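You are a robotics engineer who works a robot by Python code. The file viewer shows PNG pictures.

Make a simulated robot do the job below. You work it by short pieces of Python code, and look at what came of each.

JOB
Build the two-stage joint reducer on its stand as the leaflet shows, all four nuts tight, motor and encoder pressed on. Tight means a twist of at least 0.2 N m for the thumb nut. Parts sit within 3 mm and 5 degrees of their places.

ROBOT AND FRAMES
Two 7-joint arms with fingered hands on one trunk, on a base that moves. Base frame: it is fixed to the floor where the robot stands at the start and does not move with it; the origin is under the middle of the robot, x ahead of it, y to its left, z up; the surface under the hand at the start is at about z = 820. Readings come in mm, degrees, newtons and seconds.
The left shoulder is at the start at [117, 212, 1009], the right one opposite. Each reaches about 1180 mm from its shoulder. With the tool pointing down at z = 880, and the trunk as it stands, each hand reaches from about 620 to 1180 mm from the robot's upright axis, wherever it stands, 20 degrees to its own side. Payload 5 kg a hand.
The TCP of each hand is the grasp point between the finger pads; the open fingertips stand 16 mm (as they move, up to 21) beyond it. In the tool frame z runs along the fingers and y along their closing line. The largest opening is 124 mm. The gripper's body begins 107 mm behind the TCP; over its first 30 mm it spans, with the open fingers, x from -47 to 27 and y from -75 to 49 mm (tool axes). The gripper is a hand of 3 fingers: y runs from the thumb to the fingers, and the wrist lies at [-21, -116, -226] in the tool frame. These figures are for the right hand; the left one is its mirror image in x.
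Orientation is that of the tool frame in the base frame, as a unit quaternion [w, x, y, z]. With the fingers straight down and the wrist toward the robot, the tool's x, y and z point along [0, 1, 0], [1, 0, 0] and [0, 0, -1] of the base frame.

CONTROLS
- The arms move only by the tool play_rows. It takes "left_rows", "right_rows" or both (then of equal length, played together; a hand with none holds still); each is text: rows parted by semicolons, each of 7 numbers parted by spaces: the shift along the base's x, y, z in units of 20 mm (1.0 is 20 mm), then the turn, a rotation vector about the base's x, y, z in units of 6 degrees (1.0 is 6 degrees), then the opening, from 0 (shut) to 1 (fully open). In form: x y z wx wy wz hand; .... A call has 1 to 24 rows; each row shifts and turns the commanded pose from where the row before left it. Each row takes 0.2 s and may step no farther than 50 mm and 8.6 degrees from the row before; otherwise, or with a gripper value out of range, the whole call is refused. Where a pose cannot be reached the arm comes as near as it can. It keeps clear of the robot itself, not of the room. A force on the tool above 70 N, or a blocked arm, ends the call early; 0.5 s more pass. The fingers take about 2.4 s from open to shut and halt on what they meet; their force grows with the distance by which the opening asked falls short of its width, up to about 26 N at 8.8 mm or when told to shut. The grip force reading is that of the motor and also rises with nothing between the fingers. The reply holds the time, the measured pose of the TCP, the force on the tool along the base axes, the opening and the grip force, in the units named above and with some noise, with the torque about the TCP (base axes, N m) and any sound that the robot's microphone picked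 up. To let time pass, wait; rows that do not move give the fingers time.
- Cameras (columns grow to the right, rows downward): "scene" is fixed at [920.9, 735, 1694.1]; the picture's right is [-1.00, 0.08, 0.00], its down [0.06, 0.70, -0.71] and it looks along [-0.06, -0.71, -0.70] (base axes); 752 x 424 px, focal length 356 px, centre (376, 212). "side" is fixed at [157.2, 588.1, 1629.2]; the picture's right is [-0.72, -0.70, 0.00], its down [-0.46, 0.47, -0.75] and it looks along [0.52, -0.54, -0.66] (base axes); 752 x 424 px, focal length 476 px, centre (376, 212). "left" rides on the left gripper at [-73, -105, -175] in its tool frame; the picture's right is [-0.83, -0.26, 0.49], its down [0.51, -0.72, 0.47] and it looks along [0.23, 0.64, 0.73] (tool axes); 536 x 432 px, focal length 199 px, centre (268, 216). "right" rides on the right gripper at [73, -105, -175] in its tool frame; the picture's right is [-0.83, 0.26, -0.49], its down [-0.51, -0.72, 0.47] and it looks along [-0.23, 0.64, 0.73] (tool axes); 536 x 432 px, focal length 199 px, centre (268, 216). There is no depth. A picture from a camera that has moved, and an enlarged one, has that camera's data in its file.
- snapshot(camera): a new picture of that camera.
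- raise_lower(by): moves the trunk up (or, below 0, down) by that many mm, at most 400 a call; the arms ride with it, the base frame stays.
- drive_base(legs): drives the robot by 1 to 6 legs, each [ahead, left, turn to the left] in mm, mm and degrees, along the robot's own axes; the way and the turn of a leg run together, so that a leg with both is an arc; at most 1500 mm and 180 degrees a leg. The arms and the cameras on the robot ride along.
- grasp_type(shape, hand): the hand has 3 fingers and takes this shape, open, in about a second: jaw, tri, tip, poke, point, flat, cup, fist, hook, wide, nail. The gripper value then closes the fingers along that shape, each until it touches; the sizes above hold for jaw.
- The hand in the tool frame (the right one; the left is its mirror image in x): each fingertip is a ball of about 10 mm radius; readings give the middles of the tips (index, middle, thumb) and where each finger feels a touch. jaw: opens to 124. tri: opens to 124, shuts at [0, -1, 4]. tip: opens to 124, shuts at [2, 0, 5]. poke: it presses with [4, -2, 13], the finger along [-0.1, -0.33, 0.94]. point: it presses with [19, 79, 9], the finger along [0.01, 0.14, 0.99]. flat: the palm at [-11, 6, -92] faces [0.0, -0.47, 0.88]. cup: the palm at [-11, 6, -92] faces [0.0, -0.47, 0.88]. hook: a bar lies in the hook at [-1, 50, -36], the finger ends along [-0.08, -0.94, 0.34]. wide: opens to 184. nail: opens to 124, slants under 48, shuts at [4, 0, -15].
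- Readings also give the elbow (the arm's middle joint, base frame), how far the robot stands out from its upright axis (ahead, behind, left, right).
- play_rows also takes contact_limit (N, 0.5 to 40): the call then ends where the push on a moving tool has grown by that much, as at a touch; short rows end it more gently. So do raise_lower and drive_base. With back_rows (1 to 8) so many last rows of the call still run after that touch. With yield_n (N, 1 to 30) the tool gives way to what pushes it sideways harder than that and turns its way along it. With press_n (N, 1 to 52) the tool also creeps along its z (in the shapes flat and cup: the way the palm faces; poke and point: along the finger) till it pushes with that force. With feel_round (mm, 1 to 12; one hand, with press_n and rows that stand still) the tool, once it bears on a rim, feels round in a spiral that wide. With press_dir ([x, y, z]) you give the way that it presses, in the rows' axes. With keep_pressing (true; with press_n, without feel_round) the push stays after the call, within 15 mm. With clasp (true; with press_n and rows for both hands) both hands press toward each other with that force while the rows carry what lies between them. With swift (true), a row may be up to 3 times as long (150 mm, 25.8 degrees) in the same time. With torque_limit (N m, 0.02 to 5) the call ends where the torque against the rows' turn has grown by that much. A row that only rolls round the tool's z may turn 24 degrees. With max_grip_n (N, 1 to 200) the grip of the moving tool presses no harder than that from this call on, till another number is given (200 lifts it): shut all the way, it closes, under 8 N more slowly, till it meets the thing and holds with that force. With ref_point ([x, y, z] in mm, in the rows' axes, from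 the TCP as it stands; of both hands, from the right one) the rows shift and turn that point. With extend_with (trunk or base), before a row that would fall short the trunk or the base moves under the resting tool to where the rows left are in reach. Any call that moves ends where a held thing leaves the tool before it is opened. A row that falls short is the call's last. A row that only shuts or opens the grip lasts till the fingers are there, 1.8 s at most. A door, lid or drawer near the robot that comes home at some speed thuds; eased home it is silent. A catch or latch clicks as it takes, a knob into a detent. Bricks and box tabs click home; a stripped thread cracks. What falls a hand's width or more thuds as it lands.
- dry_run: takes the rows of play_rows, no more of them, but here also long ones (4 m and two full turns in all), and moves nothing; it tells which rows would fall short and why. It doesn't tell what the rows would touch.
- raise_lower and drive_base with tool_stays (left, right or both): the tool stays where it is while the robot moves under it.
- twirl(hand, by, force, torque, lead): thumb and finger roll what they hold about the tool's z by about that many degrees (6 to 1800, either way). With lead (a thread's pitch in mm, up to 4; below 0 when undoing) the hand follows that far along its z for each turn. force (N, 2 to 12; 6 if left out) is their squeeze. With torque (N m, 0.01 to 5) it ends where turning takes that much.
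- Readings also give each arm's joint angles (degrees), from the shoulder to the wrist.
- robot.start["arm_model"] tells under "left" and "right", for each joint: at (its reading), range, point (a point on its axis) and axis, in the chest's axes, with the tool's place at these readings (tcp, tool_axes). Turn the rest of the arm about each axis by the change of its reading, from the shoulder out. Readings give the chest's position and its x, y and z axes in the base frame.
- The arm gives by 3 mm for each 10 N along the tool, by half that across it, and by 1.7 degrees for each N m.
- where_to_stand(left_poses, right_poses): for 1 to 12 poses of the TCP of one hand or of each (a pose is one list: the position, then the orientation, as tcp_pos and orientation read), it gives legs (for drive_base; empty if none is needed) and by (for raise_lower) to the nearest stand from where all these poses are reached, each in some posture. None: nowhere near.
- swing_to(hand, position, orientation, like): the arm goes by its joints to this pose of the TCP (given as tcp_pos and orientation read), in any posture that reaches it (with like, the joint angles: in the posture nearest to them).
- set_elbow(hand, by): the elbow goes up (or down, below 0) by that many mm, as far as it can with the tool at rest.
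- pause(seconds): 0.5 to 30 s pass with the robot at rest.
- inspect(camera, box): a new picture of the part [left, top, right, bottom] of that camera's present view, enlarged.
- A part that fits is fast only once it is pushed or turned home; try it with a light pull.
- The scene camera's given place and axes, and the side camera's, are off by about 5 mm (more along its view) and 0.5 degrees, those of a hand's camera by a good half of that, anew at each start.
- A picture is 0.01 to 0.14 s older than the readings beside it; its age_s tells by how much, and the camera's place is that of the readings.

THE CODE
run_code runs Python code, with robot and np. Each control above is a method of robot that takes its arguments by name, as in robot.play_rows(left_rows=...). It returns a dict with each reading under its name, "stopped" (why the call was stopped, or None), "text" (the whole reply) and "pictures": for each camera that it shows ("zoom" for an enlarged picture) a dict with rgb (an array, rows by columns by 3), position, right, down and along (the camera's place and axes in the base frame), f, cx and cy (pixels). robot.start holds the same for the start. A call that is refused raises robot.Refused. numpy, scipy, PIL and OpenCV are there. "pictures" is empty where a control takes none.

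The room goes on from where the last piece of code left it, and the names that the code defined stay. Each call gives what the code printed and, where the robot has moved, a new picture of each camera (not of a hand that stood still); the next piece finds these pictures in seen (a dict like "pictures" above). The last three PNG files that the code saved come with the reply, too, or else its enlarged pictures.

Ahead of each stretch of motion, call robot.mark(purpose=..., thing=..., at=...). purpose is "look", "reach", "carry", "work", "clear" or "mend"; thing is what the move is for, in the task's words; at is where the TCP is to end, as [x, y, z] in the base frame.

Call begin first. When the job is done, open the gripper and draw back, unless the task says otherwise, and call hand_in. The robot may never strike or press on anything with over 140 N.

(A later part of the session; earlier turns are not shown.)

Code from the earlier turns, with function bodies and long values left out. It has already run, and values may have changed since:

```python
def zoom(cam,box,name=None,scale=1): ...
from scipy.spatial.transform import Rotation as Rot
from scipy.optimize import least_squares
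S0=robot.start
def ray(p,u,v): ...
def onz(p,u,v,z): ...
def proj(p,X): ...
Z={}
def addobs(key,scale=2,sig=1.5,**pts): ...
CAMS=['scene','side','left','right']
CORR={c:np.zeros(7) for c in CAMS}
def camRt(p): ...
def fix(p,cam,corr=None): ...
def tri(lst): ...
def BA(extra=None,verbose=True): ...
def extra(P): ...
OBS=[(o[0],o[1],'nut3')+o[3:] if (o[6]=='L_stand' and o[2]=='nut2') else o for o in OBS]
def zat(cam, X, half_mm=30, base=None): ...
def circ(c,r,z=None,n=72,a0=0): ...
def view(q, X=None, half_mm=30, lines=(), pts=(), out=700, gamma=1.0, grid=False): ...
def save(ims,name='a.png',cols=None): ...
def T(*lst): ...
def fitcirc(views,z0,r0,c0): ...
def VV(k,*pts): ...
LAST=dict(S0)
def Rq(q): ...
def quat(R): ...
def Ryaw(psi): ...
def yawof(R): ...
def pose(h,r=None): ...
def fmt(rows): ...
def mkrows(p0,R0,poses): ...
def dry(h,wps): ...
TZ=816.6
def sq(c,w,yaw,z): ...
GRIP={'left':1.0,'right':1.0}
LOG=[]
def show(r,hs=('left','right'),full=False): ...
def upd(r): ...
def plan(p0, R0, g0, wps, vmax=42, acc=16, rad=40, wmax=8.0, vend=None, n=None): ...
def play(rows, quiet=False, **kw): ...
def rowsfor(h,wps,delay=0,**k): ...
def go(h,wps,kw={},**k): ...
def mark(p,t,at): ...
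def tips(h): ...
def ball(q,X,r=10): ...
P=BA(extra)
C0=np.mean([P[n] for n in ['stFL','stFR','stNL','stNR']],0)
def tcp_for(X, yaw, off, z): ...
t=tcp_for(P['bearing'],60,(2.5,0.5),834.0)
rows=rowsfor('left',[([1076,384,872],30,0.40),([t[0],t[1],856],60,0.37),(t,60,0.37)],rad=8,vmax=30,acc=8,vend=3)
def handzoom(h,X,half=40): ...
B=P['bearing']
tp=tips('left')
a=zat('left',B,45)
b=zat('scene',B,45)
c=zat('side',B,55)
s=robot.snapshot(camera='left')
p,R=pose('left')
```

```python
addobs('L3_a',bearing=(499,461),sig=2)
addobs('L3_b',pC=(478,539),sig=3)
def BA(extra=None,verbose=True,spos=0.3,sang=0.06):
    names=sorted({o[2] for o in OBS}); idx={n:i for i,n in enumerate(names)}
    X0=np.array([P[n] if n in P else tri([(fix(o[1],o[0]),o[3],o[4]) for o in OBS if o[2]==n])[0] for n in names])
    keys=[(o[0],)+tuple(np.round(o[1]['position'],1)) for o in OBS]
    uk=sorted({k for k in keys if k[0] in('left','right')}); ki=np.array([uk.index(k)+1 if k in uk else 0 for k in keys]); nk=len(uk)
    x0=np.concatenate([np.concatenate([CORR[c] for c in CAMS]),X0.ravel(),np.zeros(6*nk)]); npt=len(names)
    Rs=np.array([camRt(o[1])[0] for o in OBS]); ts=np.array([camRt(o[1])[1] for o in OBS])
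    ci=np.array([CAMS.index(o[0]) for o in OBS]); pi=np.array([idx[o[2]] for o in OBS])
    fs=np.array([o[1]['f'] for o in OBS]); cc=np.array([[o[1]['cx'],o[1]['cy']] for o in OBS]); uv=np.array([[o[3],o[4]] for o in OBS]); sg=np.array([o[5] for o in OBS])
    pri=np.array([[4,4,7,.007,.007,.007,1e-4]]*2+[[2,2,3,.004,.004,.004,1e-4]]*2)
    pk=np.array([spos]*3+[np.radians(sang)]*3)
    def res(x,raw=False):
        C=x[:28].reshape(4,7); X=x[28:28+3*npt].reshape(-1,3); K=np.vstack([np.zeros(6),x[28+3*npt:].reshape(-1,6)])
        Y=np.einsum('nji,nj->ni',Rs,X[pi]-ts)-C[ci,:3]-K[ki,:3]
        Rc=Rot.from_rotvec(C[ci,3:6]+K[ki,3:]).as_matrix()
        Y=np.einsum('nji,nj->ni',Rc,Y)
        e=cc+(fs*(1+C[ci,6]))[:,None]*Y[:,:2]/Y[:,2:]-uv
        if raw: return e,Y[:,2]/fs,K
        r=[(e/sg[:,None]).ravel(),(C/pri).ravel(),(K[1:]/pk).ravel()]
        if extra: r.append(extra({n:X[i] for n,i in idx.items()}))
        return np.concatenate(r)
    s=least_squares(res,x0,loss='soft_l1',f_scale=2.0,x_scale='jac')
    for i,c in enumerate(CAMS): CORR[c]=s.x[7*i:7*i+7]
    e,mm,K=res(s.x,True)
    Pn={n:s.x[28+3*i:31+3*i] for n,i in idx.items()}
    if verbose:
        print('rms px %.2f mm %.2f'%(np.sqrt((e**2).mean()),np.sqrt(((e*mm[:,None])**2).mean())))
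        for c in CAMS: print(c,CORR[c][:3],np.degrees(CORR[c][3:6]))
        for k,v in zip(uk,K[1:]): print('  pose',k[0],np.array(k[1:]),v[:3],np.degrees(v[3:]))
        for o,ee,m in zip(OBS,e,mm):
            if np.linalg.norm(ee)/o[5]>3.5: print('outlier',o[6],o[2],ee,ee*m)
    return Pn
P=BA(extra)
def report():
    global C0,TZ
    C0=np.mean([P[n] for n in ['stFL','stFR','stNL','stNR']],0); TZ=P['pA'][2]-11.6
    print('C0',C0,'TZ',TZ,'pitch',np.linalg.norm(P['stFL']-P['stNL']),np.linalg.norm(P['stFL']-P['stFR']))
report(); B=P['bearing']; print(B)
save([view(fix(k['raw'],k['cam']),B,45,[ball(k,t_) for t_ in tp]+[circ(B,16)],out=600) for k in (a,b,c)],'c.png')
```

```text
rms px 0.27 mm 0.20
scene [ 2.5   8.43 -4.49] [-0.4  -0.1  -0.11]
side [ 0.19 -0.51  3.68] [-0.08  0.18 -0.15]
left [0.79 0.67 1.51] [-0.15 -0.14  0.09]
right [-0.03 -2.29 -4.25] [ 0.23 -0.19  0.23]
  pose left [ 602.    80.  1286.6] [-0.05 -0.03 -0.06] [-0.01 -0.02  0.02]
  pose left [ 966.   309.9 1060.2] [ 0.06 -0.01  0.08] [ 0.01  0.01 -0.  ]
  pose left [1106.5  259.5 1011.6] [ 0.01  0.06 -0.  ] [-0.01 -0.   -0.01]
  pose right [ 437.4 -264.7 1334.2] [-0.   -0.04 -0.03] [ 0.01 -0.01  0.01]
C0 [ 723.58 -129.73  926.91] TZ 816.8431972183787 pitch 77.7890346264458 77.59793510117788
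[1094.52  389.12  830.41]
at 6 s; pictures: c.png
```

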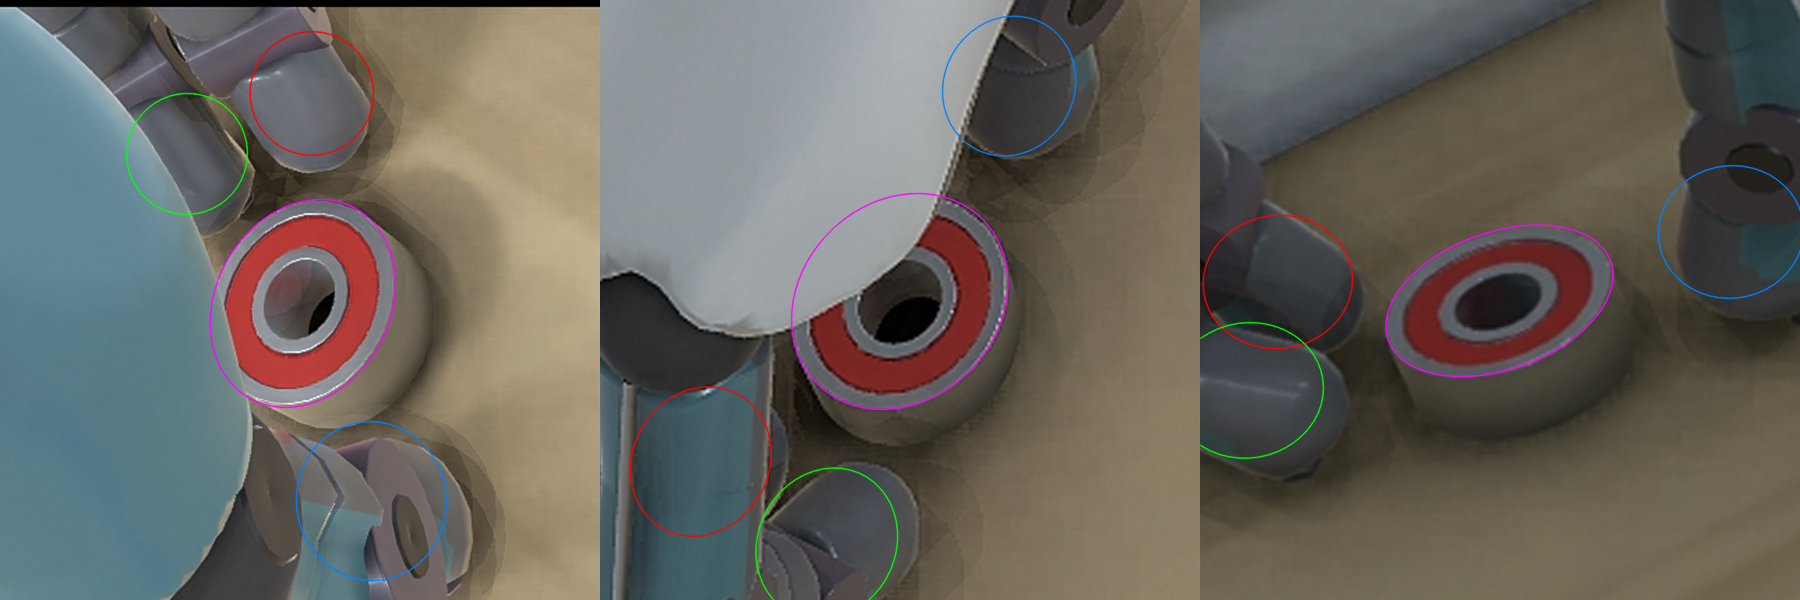

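```python
r=play({'left':[[0,0,-0.04,0,0,0,GRIP['left']] for _ in range(8)]},contact_limit=2.0)
print(r['text'][:900]); print(tips('left'))
```

```text
t=7.1 stopped=stopped in row 2 (left hand): the force on the tool changed by as much as was asked; the commanded pose now lies on the row's line, as far along as the tool got
 left pos [1097.4  387.5  835.6] yaw 59.7 tilt(0.1,0.1) F [0.5, 0.1, 0.0] T [0.01, 0.03, 0.0] w 47.3 gf 0.0
  left_touch: [None, None, [-4.7, -37.9, 15.9]]
  left joints allow a turn about the tool's z of: [80.0, -10.0]
  stopped in row 2 (left hand): the force on the tool changed by as much as was asked; the commanded pose now lies on the row's line, as far along as the tool got
time_s: 7.1
left_tcp_pos: [1097.4, 387.5, 835.6]
left_orientation: [0.001, 0.261, 0.965, 0.001]
left_ft_force: [0.5, 0.1, 0.0]
left_ft_torque: [0.01, 0.03, 0.0]
left_grip_width: 47.3
left_finger_force: 0.0
left_shape: jaw
left_fingertips: [[-9.0, 32.4, 5.2], [14.9, 34.1, 4.3], [0.6, -33.3, 2.6]]
left_touch: [-, -, [-4.7, -37.9, 15.9]]
left_joint angles: [129.4, 19.2, -74.1, 29.8, 41.3, -83.6, 69.2]
left_elbow: [580.7, 335.6, 1015.5]
right_tcp_pos: [542.5, -338.7, 1159.6]
right_orientation: [0.001, 0.707, 0.707, 0.001]
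right_ft_force: [-0.1, -0.6, -0.3]
right_ft_torque: [-0.01, 0.0, -0.01]
right_grip_width: 123.7
right_finger_force: 0.0
right_shape: jaw
right_fingertips: [[8.5, 70.4, 4.7], [-15.9, 72.6, 5.4], [-0.1, -71.0, 2.5]]
right_joint angles: [49.7, 116.3, 30.8, 122.1, 110.3, -78.6, 43.0]
right_elbow: [107.2, -632.8, 1238.1]
left joints allow a turn about the tool's z of: [80.0, -10
[[1121.52  410.95  830.49]
 [1101.73  424.47  831.36]
 [1080.1   359.05  832.92]]
at 7 s; pictures: scene, side
```

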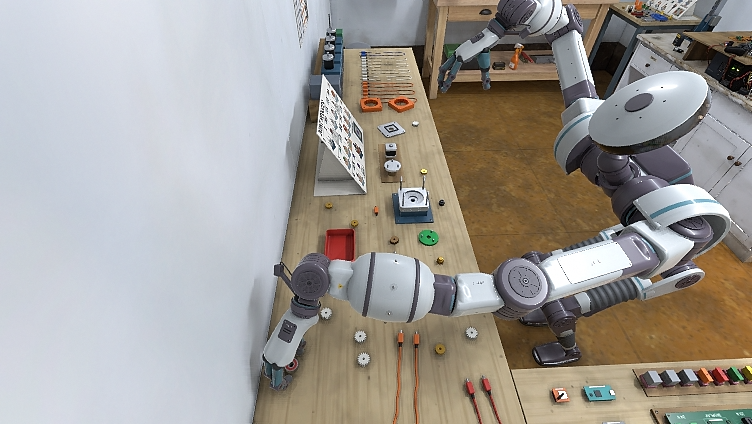

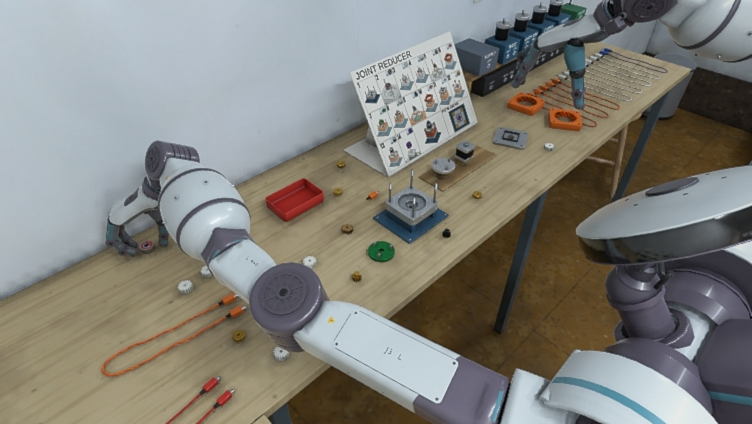

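```python
def extra(P):
    r=[]
    for grp in (['pA','pB','pC','pD','pE','pF'],['nut1','nut2','nut3','nut4'],['stFL','stFR','stNL','stNR'],['scFL','scFR','scNL','scNR']):
        z=np.array([P[n][2] for n in grp]); r+=list((z-z.mean())/0.1)
    r.append((P['pA'][2]-831.7)/0.1)
    return np.array(r)
P=BA(extra); report(); B=P['bearing']; print(B)
r=play({'left':[[0,0,0.06,0,0,0,0.3],[0,0,0,0,0,0,0.0],[0,0,0,0,0,0,0.0],[0,0,0,0,0,0,0.0]]},max_grip_n=14)
print(LAST['left_fingertips']); tp=tips('left'); print(tp)
a=zat('left',B,45); c=zat('side',B,45)
save([view(k,B,45,[ball(k,t_) for t_ in tp]+[circ(B,16)],out=700) for k in (a,c)],'c.png')
```

```text
rms px 0.27 mm 0.20
scene [ 2.45  6.38 -6.05] [-0.41 -0.09 -0.09]
side [-0.01 -2.31  2.44] [-0.06  0.17 -0.12]
left [-0.57 -0.56 -0.55] [-0.12 -0.17  0.11]
right [ 0.5  -3.8  -6.19] [ 0.26 -0.17  0.25]
  pose left [ 602.    80.  1286.6] [-0.06 -0.02 -0.03] [-0.01 -0.02  0.02]
  pose left [ 966.   309.9 1060.2] [ 0.09 -0.03  0.05] [ 0.01  0.02 -0.  ]
  pose left [1106.5  259.5 1011.6] [-0.04  0.04 -0.02] [-0.01 -0.01 -0.01]
  pose right [ 437.4 -264.7 1334.2] [ 0.01 -0.06 -0.04] [ 0.02 -0.01  0.02]
C0 [ 723.57 -129.22  930.  ] TZ 820.0915402099188 pitch 77.73786127659736 77.51000139257454
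[1094.42  389.04  833.66]
t=9.0 stopped=None
 left pos [1096.7  385.9  836.9] yaw 59.7 tilt(0.1,0.1) F [0.3, -0.3, -0.3] T [-0.03, -0.03, 0.0] w 25.7 gf 14.0
  left_mean force: [-0.01, -0.06, 0.19]
  left_touch: [[-6.4, 15.5, 5.8], [10.9, 14.9, 4.6], [0.6, -14.7, 4.0]]
  right_mean force: [-0.09, -0.26, -0.1]
  left joints allow a turn about the tool's z of: [80.0, 0.0]
[[-8.2, 21.3, 5.8], [16.2, 21.4, 3.3], [0.6, -21.8, 3.0]]
[[1114.53  400.17  831.16]
 [1093.5   412.55  833.63]
 [1085.2   367.38  833.85]]
at 9 s; pictures: scene, left, side, c.png
```

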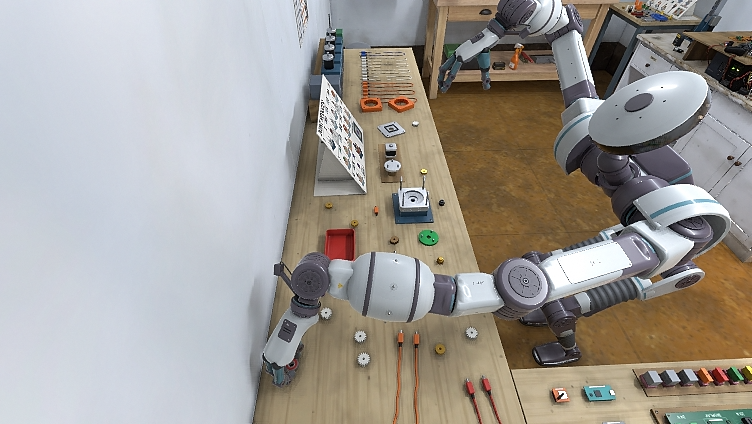

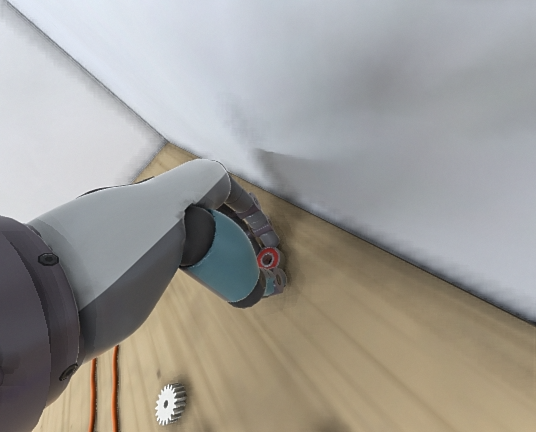

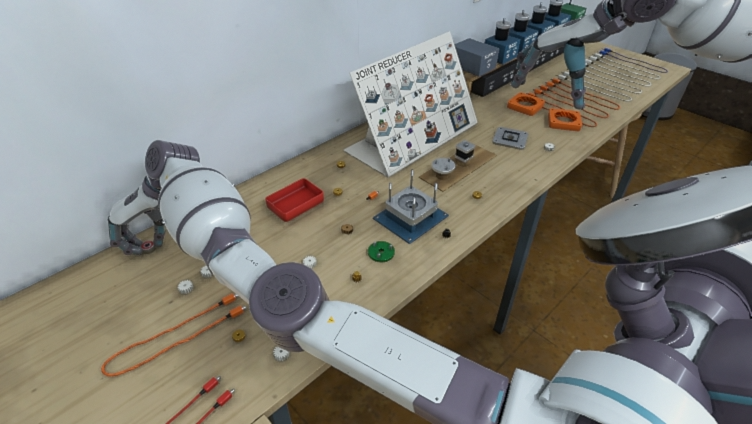

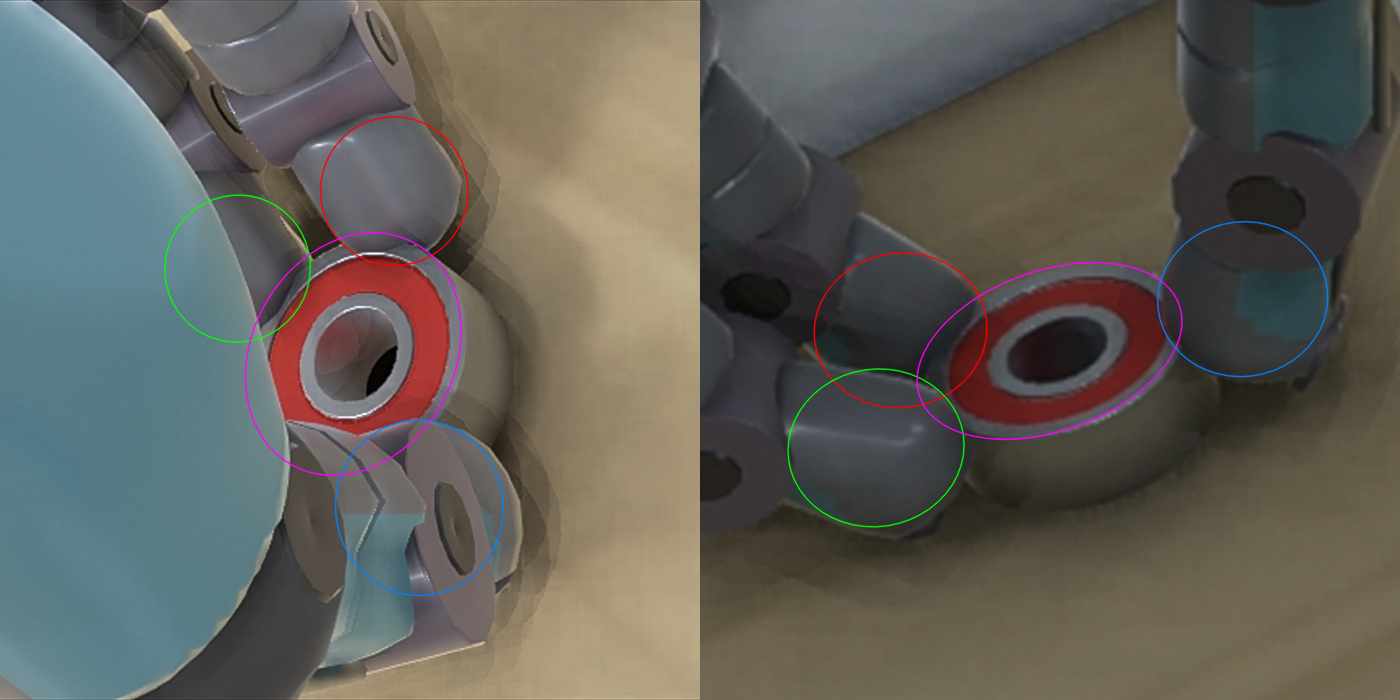

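```python
from scipy.ndimage import map_coordinates, gaussian_filter
def fit_edges(views,model,x0,search=(2.0,1.2,0.7,0.5),prior=None,sig=0.15,thr=4,verbose=True):
    # views: list of pictures; model(x,i)-> list of (Nx3 polyline, polarity fn or None); returns x
    x=np.array(x0,float); ims=[gaussian_filter(q['rgb'].astype(float),(1,1,0)) for q in views]
    for srch in search:
        T=[]
        for vi,q in enumerate(views):
            for li,(L,w) in enumerate(model(x,vi)):
                uv=proj(q,L); t=np.gradient(uv,axis=0); t/=np.linalg.norm(t,axis=1)[:,None]+1e-9; n=np.stack([t[:,1],-t[:,0]],1)
                pxmm=q['f']/((L.mean(0)-q['position'])@q['along']); m=max(3,int(srch*pxmm*2)); s=np.arange(-m-2,m+3)*0.5
                S=uv[:,None,:]+s[None,:,None]*n[:,None,:]-0.5
                pr=np.stack([map_coordinates(ims[vi][...,c],[S[...,1],S[...,0]],order=1,mode='nearest') for c in range(3)],-1)
                g=(pr[:,4:]-pr[:,:-4])/2
                g=np.linalg.norm(g,axis=-1) if w is None else g@np.array(w,float)
                ss=s[2:-2]; k=(g*np.exp(-0.5*(ss/(1.5*srch*pxmm))**2)).argmax(1); gm=g[np.arange(len(k)),k]
                H,W=q['rgb'].shape[:2]
                ok=(gm>thr)&(k>0)&(k<len(ss)-1)&(uv[:,0]>2)&(uv[:,0]<W-2)&(uv[:,1]>2)&(uv[:,1]<H-2)
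                kk=np.clip(k,1,len(ss)-2); i=np.arange(len(k)); den=g[i,kk-1]-2*g[i,kk]+g[i,kk+1]
                off=ss[kk]+0.25*np.clip((g[i,kk-1]-g[i,kk+1])/np.where(np.abs(den)<1e-6,1e-6,den),-1,1)
                T.append((vi,li,ok,uv+off[:,None]*n,n,pxmm,np.minimum(1,gm/(4*thr))))
        def res(y):
            out=[];cache={}
            for vi,li,ok,tg,n,pxmm,wt in T:
                if vi not in cache: cache[vi]=model(y,vi)
                out.append((((proj(views[vi],cache[vi][li][0])-tg)*n).sum(1)/pxmm/sig*np.sqrt(np.maximum(wt,0)))[ok])
            if prior is not None: out.append((y-np.array(x0))/np.array(prior))
            return np.concatenate(out)
        sol=least_squares(res,x,loss='cauchy',f_scale=max(1,srch/0.5)); x=sol.x
    if verbose: print('edge fit',x,'n',len(sol.fun),'inliers %.2f'%(np.abs(sol.fun)<1.5).mean())
    return x
def totool(h,X): p,R=pose(h); return R.inv().apply(np.array(X)-p)
RED=(1,-.5,-.5); NRED=(-1,.5,.5)
def bearing_model(x,vi): return [(circ(x[:3],x[3]),BPOL[0]),(circ(x[:3],x[4]),BPOL[1])]
BPOL=(RED,NRED)
x=fit_edges([a,c],bearing_model,[B[0]-1,B[1]-1.5,B[2],13.5,8.3]); 
BPOL=(NRED,RED)
x2=fit_edges([a,c],bearing_model,[B[0]-1,B[1]-1.5,B[2],13.5,8.3]); 
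print(totool('left',x[:3]),totool('left',x2[:3]))
p,R=pose('left')
t=tcp_for(C0,-2,(1.8,0.5),890)
mark('carry','bearing',t-[0,0,10])
r=go('left',[(p+[0,0,22],None),([1020,300,930],35),([760,-70,985],0),([t[0],t[1],965],-2),(t,-2)],rad=35,vend=5)
```

```text
edge fit [1094.38  388.29  832.87   13.27    8.49] n 267 inliers 0.96
edge fit [1094.41  385.38  833.54   13.55    8.73] n 60 inliers 0.88
[3.22 0.88 4.03] [ 1.72 -1.61  3.36]
t=13.6 stopped=None
 left pos [ 723.3 -131.6  890.4] yaw -1.9 tilt(-0.1,0.1) F [0.6, 0.2, -1.8] T [-0.01, 0.01, -0.02] w 25.4 gf 13.8
  left_touch: [[-5.8, 15.3, 5.4], [10.9, 15.1, 3.3], [0.2, -14.3, 4.5]]
  left joints allow a turn about the tool's z of: [230.0, -120.0]
at 14 s; pictures: scene, left, side
```

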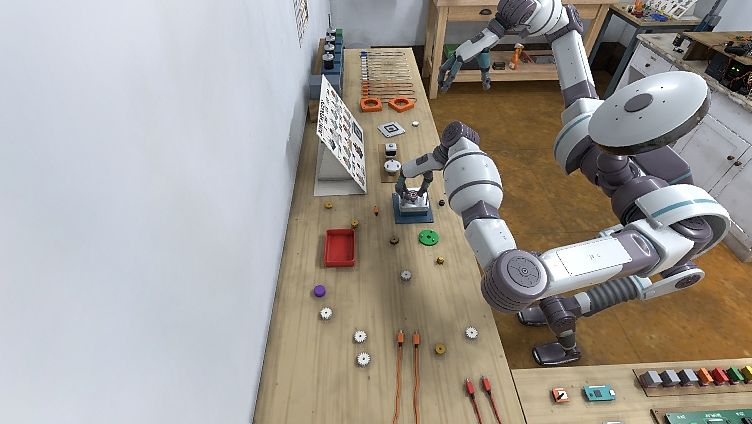

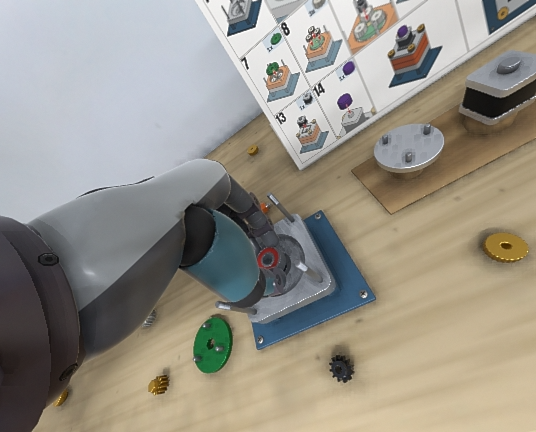

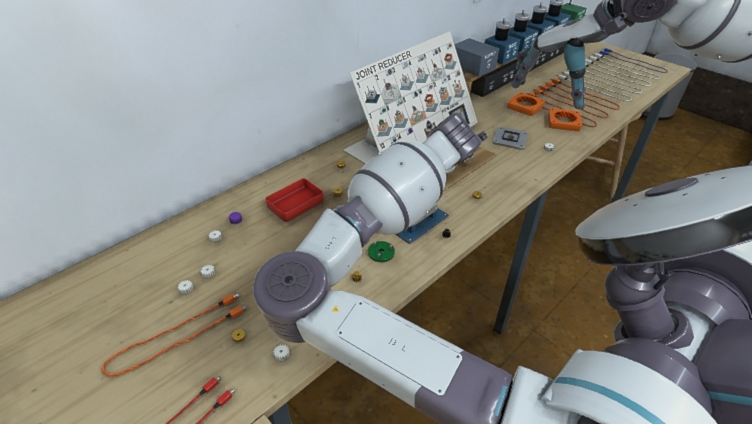

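```python
BPOL=(RED,NRED)
Z['L4_a']=zoom('left',[205,185,390,360],'a.png',2)
p,R=pose('left'); Bx=p+R.apply([3.2,0.9,4])
a=zat('left',Bx,45); b=zat('scene',Bx,45); d=zat('right',Bx,45)
x=fit_edges([a,b],bearing_model,[*Bx,13.3,8.5],prior=[3,3,3,.05,.05]); print(totool('left',x[:3]))
ZH=871.6; ZF=863.7
save([view(k,Bx-[0,0,8],45,[circ(x[:3],16),circ(C0,16.15,ZF),circ(C0,35.75,ZH),circ(x[:3],16,x[2]-13.5)],out=600) for k in (a,b,d)],'c.png')
print(proj(fix(Z['L4_a'],'left'),[P[n] for n in('scFR','scNR','scNL','stFR','stNR','stNL')])*2)
```

```text
edge fit [ 724.1  -129.25  883.97   13.19    8.48] n 279 inliers 0.92
[2.37 0.73 6.43]
[[627.69 153.08]
 [847.53 533.26]
 [341.65 759.51]
 [384.59  46.83]
 [515.5  378.06]
 [128.42 584.5 ]]
at 14 s; pictures: a.png, c.png
```

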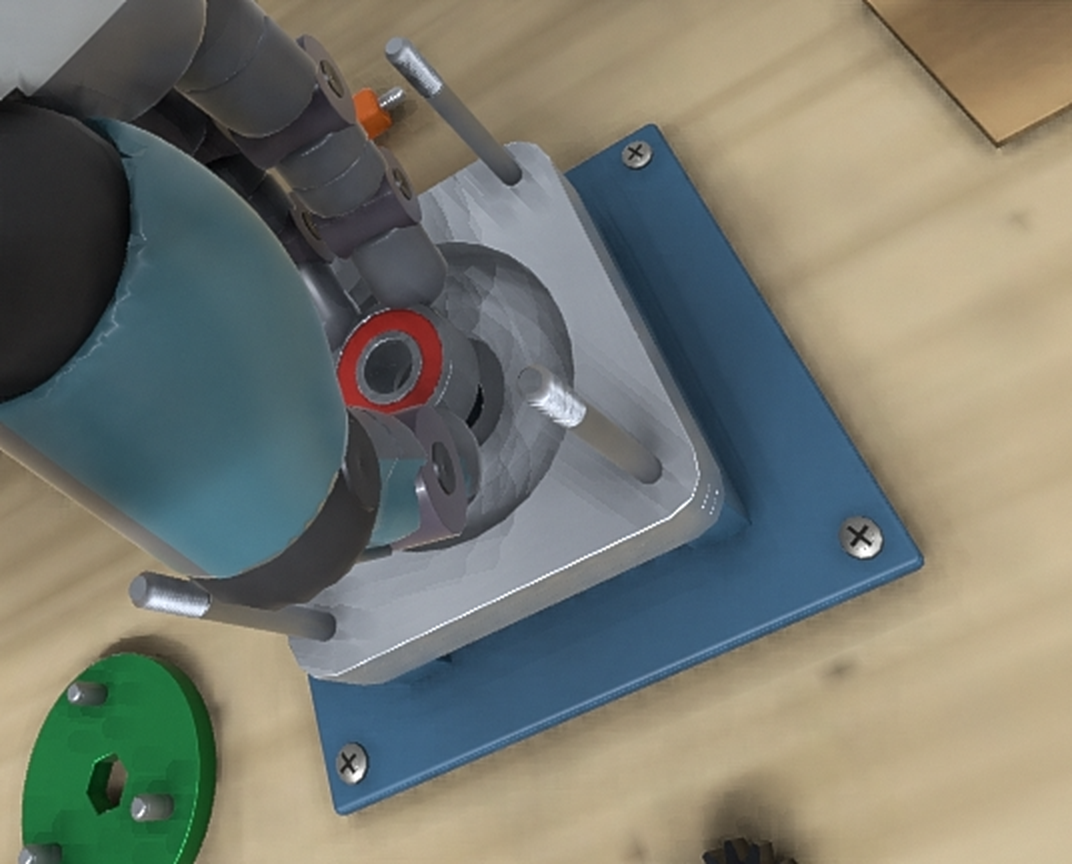

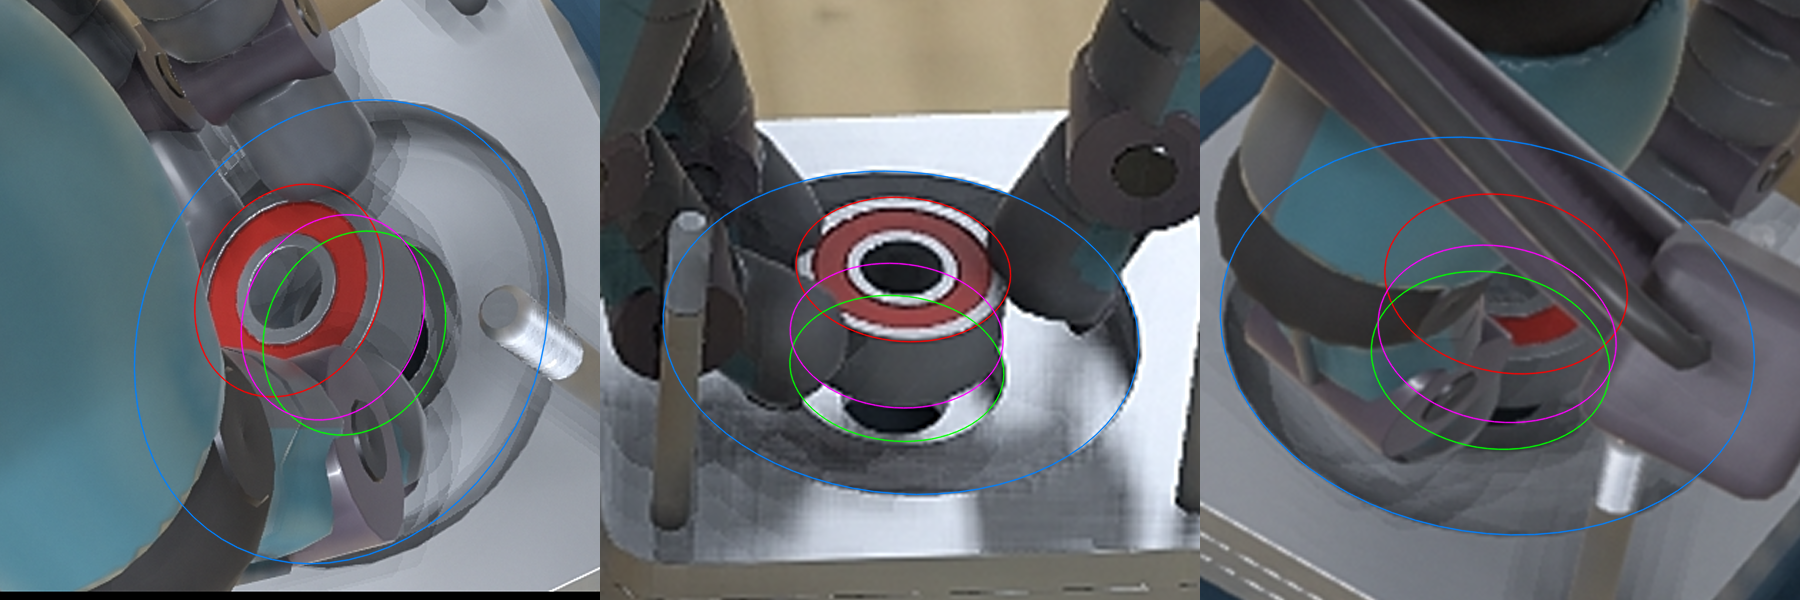

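```python
addobs('L4_a',scFR=(636,152),scNR=(860,535),scNL=(349,763),stFR=(396,47),stNR=(533,381),stNL=(140,588),hNL=(997,141),gF=(77,693),gR=(141,808),sig=2)
P=BA(extra); report()
a,b,d=[fix(k['raw'],k['cam'])|{'raw':k['raw']} for k in (a,b,d)]
x=fit_edges([a,b],bearing_model,[*Bx,13.3,8.5],prior=[3,3,3,.05,.05]); print(totool('left',x[:3]))
ZH=C0[2]-58.3; ZF=ZH-8
save([view(k,Bx-[0,0,8],45,[circ(x[:3],16),circ(C0,16.15,ZF),circ(C0,35.75,ZH),circ(x[:3],16,x[2]-13.5)],out=600) for k in (a,b,d)],'c.png')
```

```text
rms px 0.29 mm 0.21
scene [ 3.16  6.25 -7.88] [-0.37 -0.07 -0.08]
side [ 0.75 -1.94 -0.84] [-0.05  0.22 -0.12]
left [-1.39 -0.6  -1.71] [-0.17 -0.02  0.14]
right [ 2.01 -2.15 -8.57] [ 0.22 -0.16  0.25]
  pose left [ 602.    80.  1286.6] [ 0.03  0.   -0.25] [-0.02  0.    0.02]
  pose left [ 615.9 -201.9 1064.7] [-0.27 -0.01  0.09] [-0.   -0.03  0.03]
  pose left [ 966.   309.9 1060.2] [ 0.17 -0.07  0.08] [ 0.01  0.02 -0.01]
  pose left [1106.5  259.5 1011.6] [0.02 0.06 0.04] [-0.    0.   -0.02]
  pose right [ 437.4 -264.7 1334.2] [ 0.04 -0.04 -0.05] [ 0.01 -0.01  0.02]
C0 [ 722.09 -130.47  930.09] TZ 820.088034667762 pitch 77.9219521550831 77.81781746764896
edge fit [ 722.98 -129.23  885.23   13.26    8.46] n 279 inliers 0.96
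[ 2.35 -0.39  5.17]
at 14 s; pictures: c.png
```

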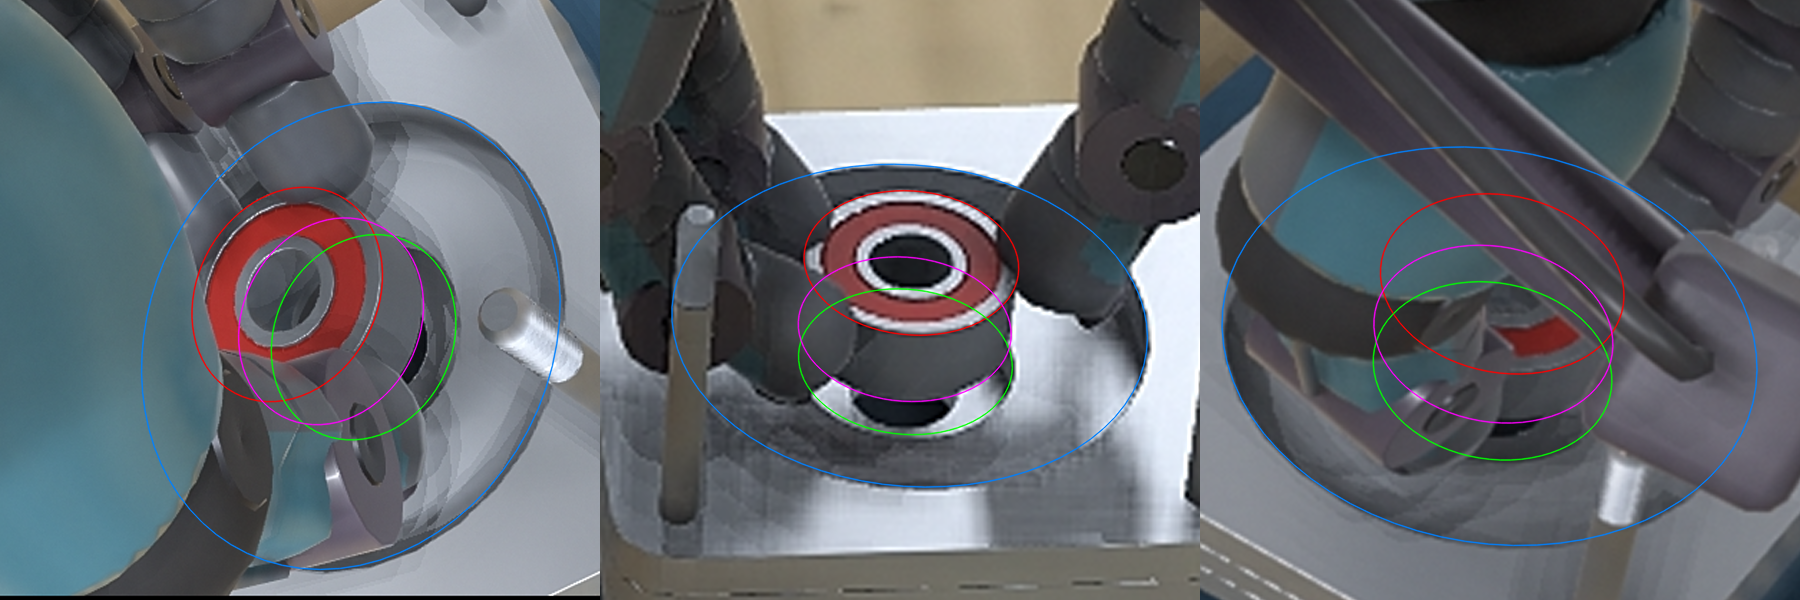

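```python
def rel(h,steps,g=None,**kw):
    # steps: list of (dx,dy,dz[,dyaw[,g]]) in mm / degrees
    rows=[]; g=GRIP[h] if g is None else g
    for s in steps:
        s=list(s); 
        if len(s)>4: g=s[4]
        rows.append([s[0]/20,s[1]/20,s[2]/20,0,0,(s[3] if len(s)>3 else 0)/6,g])
    return play({h:rows},**kw)
dxy=C0[:2]-x[:2]; print(dxy)
r=rel('left',[(dxy[0]/2,dxy[1]/2,-2)]*2+[(0,0,-1.5)]*2+[(0,0,-1)]*6,contact_limit=5)
p,R=pose('left'); Bx=p+R.apply([2.35,-.4,5.2])
a=zat('left',Bx,45); b=zat('scene',Bx,45)
x=fit_edges([a,b],bearing_model,[*Bx,13.3,8.5],prior=[3,3,3,.05,.05]); print(totool('left',x[:3]))
save([view(k,Bx-[0,0,8],45,[circ(x[:3],16),circ(C0,16.15,ZF),circ(C0,35.75,ZH)],out=700) for k in (a,b)],'c.png')
```

```text
[-0.89 -1.24]
t=16.1 stopped=stopped in row 10 (left hand): the force on the tool changed by as much as was asked; the commanded pose now lies on the row's line, as far along as the tool got
 left pos [ 720.9 -129.8  880.8] yaw -1.9 tilt(-0.1,0.1) F [2.1, 0.9, 1.5] T [0.02, 0.01, 0.0] w 25.7 gf 14.2
  left_touch: [[-4.3, 14.5, 5.2], [10.6, 15.0, 3.7], [0.3, -14.0, 4.5]]
  left joints allow a turn about the tool's z of: [230.0, -120.0]
  stopped in row 10 (left hand): the force on the tool changed by as much as was asked; the commanded pose now lies on the row's line, as far along as the tool got
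edge fit [ 721.32 -127.69  877.21   13.42    8.53] n 273 inliers 0.66
[2.11 0.35 3.59]
at 16 s; pictures: scene, left, side, c.png
```

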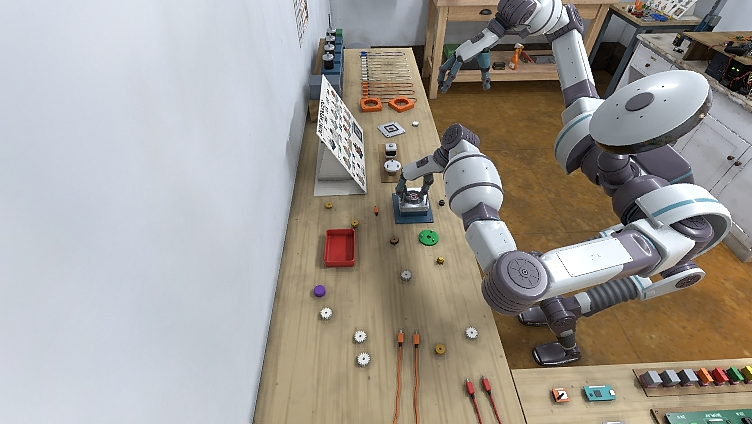

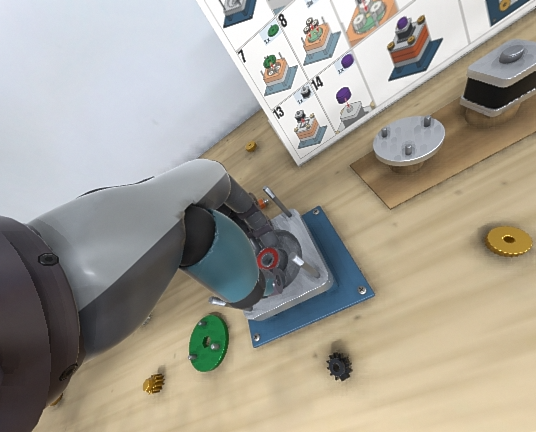

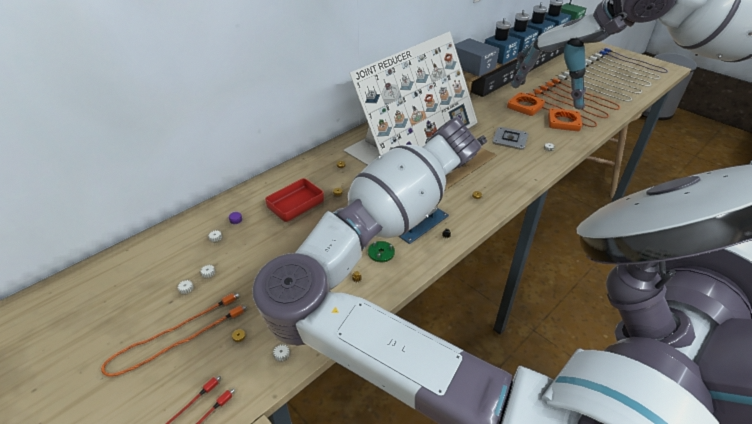

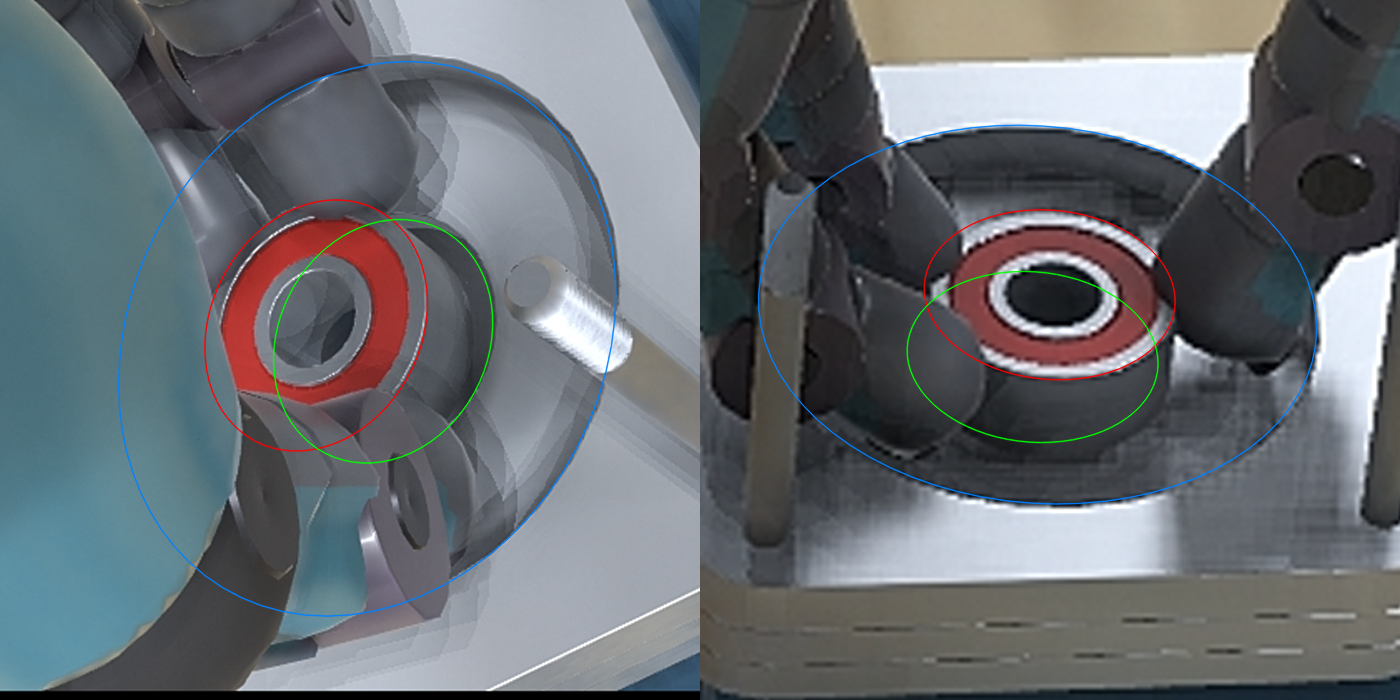

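```python
for L in LOG: print(L['time_s'],L['left_tcp_pos'],L['right_tcp_pos'],L['chest position'],L['chest axes'][0],L['robot x, y, heading'],L['left_joint angles'],L['left_elbow'])
print(a['raw']['position'])
```

```text
3.3 [1071.7, 383.0, 882.8] [542.3, -338.6, 1159.8] [102.5, -0.4, 1021.0] [0.7652, 0.0, -0.6438] [-0.1, 1.8, -0.1] [127.6, 35.0, -66.7, 49.4, 66.3, -68.9, 12.2] [532.4, 460.6, 1001.8]
6.2 [1097.4, 387.2, 835.9] [542.4, -338.8, 1159.7] [102.0, 0.8, 1023.2] [0.7662, 0.0, -0.6426] [-0.1, 1.8, -0.1] [129.4, 19.2, -74.1, 29.8, 41.3, -83.6, 69.2] [578.3, 335.7, 1014.5]
7.1 [1097.4, 387.5, 835.6] [542.5, -338.7, 1159.6] [102.0, 1.0, 1023.2] [0.7662, 0.0, -0.6426] [-0.1, 1.8, -0.1] [129.4, 19.2, -74.1, 29.8, 41.3, -83.6, 69.2] [580.7, 335.6, 1015.5]
9.0 [1096.7, 385.9, 836.9] [542.6, -338.6, 1159.6] [102.1, 1.0, 1023.2] [0.7661, 0.0, -0.6427] [-0.1, 1.8, -0.1] [129.4, 19.2, -74.0, 29.9, 41.2, -83.8, 69.3] [581.7, 336.7, 1017.0]
13.6 [723.3, -131.6, 890.4] [542.7, -338.7, 1159.6] [103.1, -0.5, 1022.5] [0.7656, 0.0, -0.6433] [-0.1, 1.8, -0.1] [131.8, 18.1, -78.6, 108.7, 58.0, -98.3, 82.9] [581.9, 327.5, 1030.9]
16.1 [720.9, -129.8, 880.8] [542.5, -338.6, 1159.6] [102.0, -1.0, 1023.2] [0.7672, 0.0, -0.6414] [-0.1, 1.8, -0.1] [131.1, 18.4, -79.4, 109.3, 57.4, -97.8, 83.5] [582.0, 330.4, 1029.0]
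[ 614.4 -201.1 1056.5]
at 16 s; pictures: none, as the robot has not moved
```

```python
CAMOFF={}
for h in('left','right'):
    p_,R_=pose(h,S0); pc=zoom(h,[200,200,300,300]) if False else S0['pictures'][h]
    CAMOFF[h]=R_.inv().apply(pc['position']-p_)
print(CAMOFF)
dxy=C0[:2]-x[:2]; print(dxy)
r=rel('left',[(dxy[0]/4,dxy[1]/4,0)]*4+[(0,0,0)]*4,press_n=4)
def lookb():
    global a,b,x
    p,R=pose('left'); Bx=p+R.apply([2.2,0,4])
    a=zat('left',Bx,45); b=zat('scene',Bx,45); print(a['raw']['position'])
    x=fit_edges([a,b],bearing_model,[*Bx,13.3,8.5],prior=[3,3,3,.05,.05]); print(totool('left',x[:3]),'off axis',x[:2]-C0[:2])
    save([view(k,Bx-[0,0,8],45,[circ(x[:3],16),circ(C0,16.15,ZF),circ(C0,35.75,ZH)],out=700) for k in (a,b)],'c.png')
lookb()
```

```text
{'left': array([ -72.2, -105.1, -174.4]), 'right': array([  73.9 , -104.71, -174.9 ])}
[ 0.77 -2.78]
t=17.9 stopped=None
 left pos [ 721.7 -132.6  880.2] yaw -1.9 tilt(-0.2,0.0) F [0.5, 1.0, 2.5] T [0.01, 0.09, 0.01] w 23.7 gf 13.8
  left_mean force: [0.74, 0.44, 2.87]
  left_touch: [[-4.5, 15.2, 4.7], [10.2, 15.4, 4.4], [-1.5, -16.8, 8.1]]
  right_mean force: [0.13, 0.1, -0.17]
  left joints allow a turn about the tool's z of: [230.0, -120.0]
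[ 615.  -204.2 1055.9]
edge fit [ 721.11 -131.35  875.17   13.26    8.4 ] n 270 inliers 0.74
[ 1.23 -0.62  5.03] off axis [-0.98 -0.88]
at 18 s; pictures: scene, left, side, c.png
```

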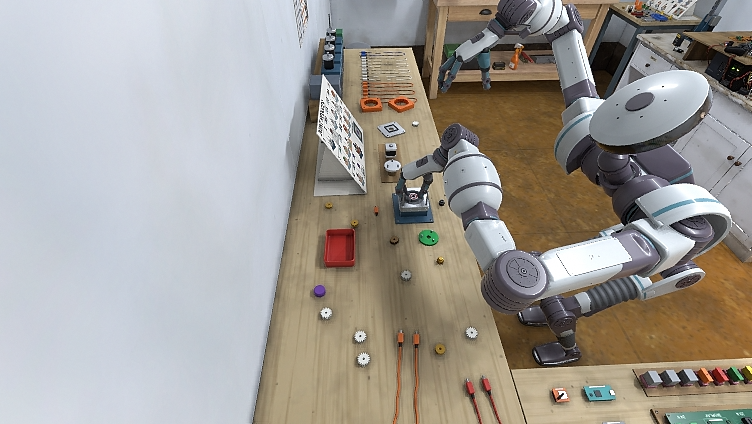

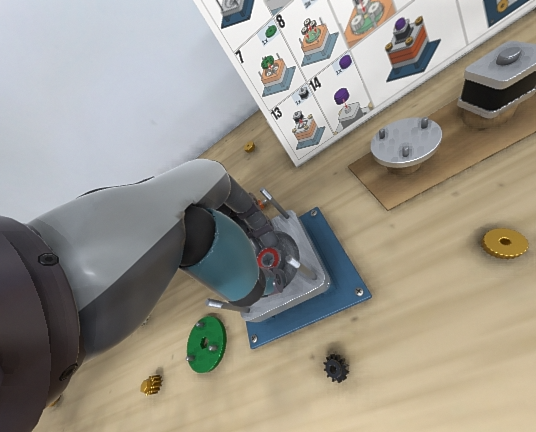

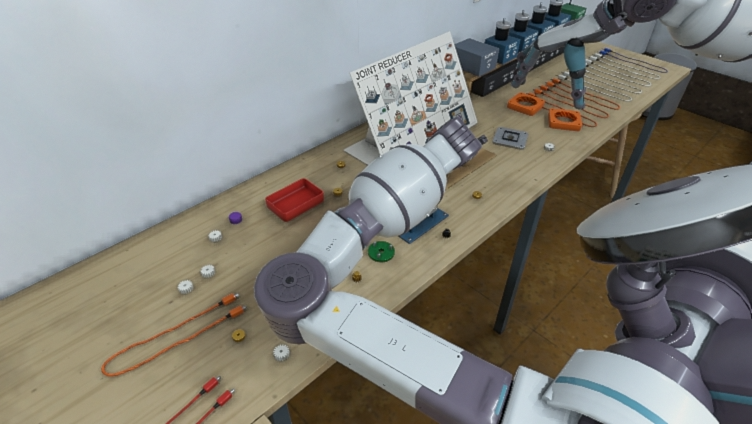

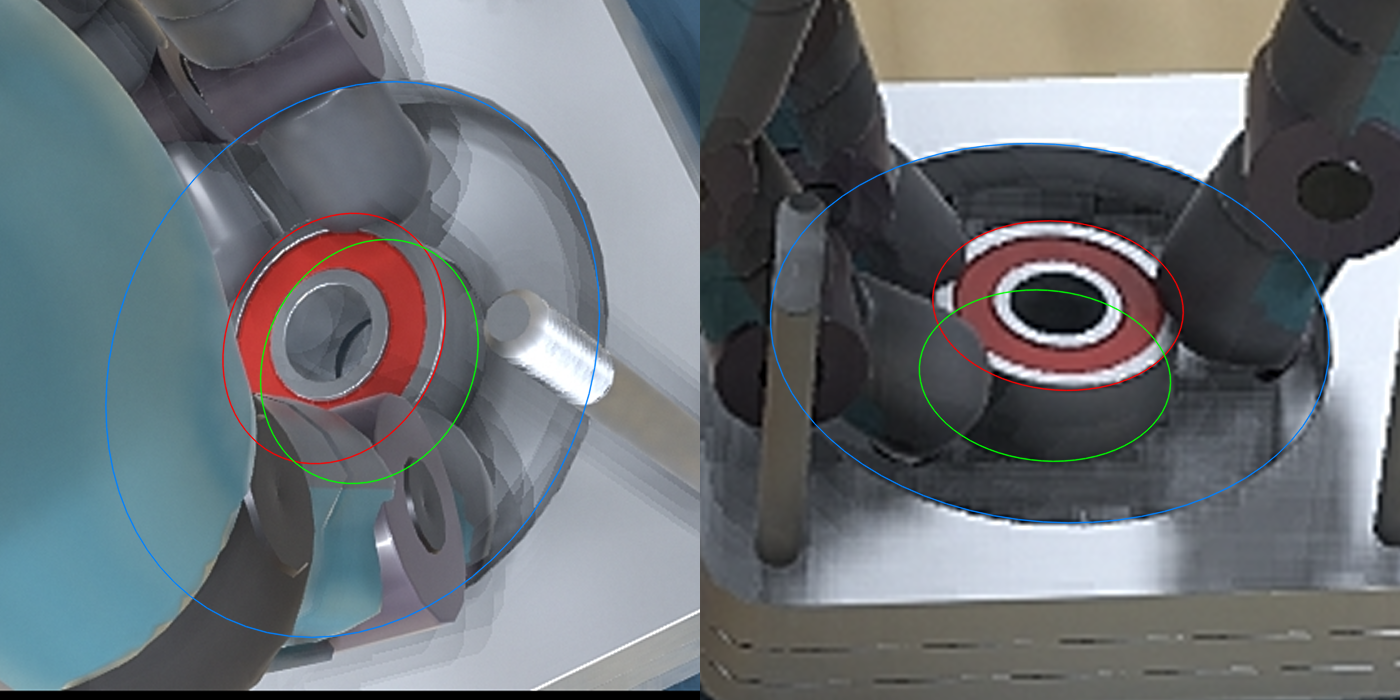

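```python
def tcirc(c,r,tx,ty,dz=0,n=72):
    # circle about centre c with axis tilted by tx,ty (deg, lean of the axis toward +x,+y), shifted dz along the axis
    R=Rot.from_rotvec(np.radians([-ty,tx,0])); return np.array(c)+R.apply(circ([0,0,dz],r,n=n))
def bm2(x,vi): return [(tcirc(x[:3],13.26,x[3],x[4]),RED),(tcirc(x[:3],8.46,x[3],x[4]),NRED)]
x=fit_edges([a,b],bm2,[*x[:3],0,0],prior=[3,3,3,10,10])
print('bottom centre',tcirc(x[:3],0,x[3],x[4],-13.5)[0]-[C0[0],C0[1],ZF])
```

```text
edge fit [ 721.16 -131.24  875.32   -2.12   -1.47] n 272 inliers 0.97
bottom centre [-0.43 -0.42 -1.95]
at 18 s; pictures: none, as the robot has not moved
```

```python
mark('clear','bearing',[722,-132,895])
r=rel('left',[(0.3,0.3,0.8,0,0.24),(0,0,1.5,0,0.27),(0,0,2,0,0.29),(0,0,4,0,0.29),(0,0,5,0,0.29)])
a=zat('left',[*C0[:2],872],45); b=zat('scene',[*C0[:2],872],45)
x=fit_edges([a,b],bm2,[*C0[:2],872,0,0],search=(3,2,1,.5),prior=[3,3,3,10,10])
save([view(k,[*C0[:2],870],45,[tcirc(x[:3],16,x[3],x[4]),circ(C0,16.15,ZF),circ(C0,35.75,ZH)],out=700) for k in (a,b)],'c.png')
```

```text
t=20.0 stopped=None
 left pos [ 722.9 -132.4  892.4] yaw -1.9 tilt(-0.1,0.1) F [0.6, 0.6, 0.2] T [-0.02, -0.02, 0.01] w 37.8 gf 0.1
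  left joints allow a turn about the tool's z of: [230.0, -120.0]
edge fit [ 722.28 -129.66  871.82   -0.84    0.23] n 287 inliers 0.83
at 20 s; pictures: scene, left, side, c.png
```

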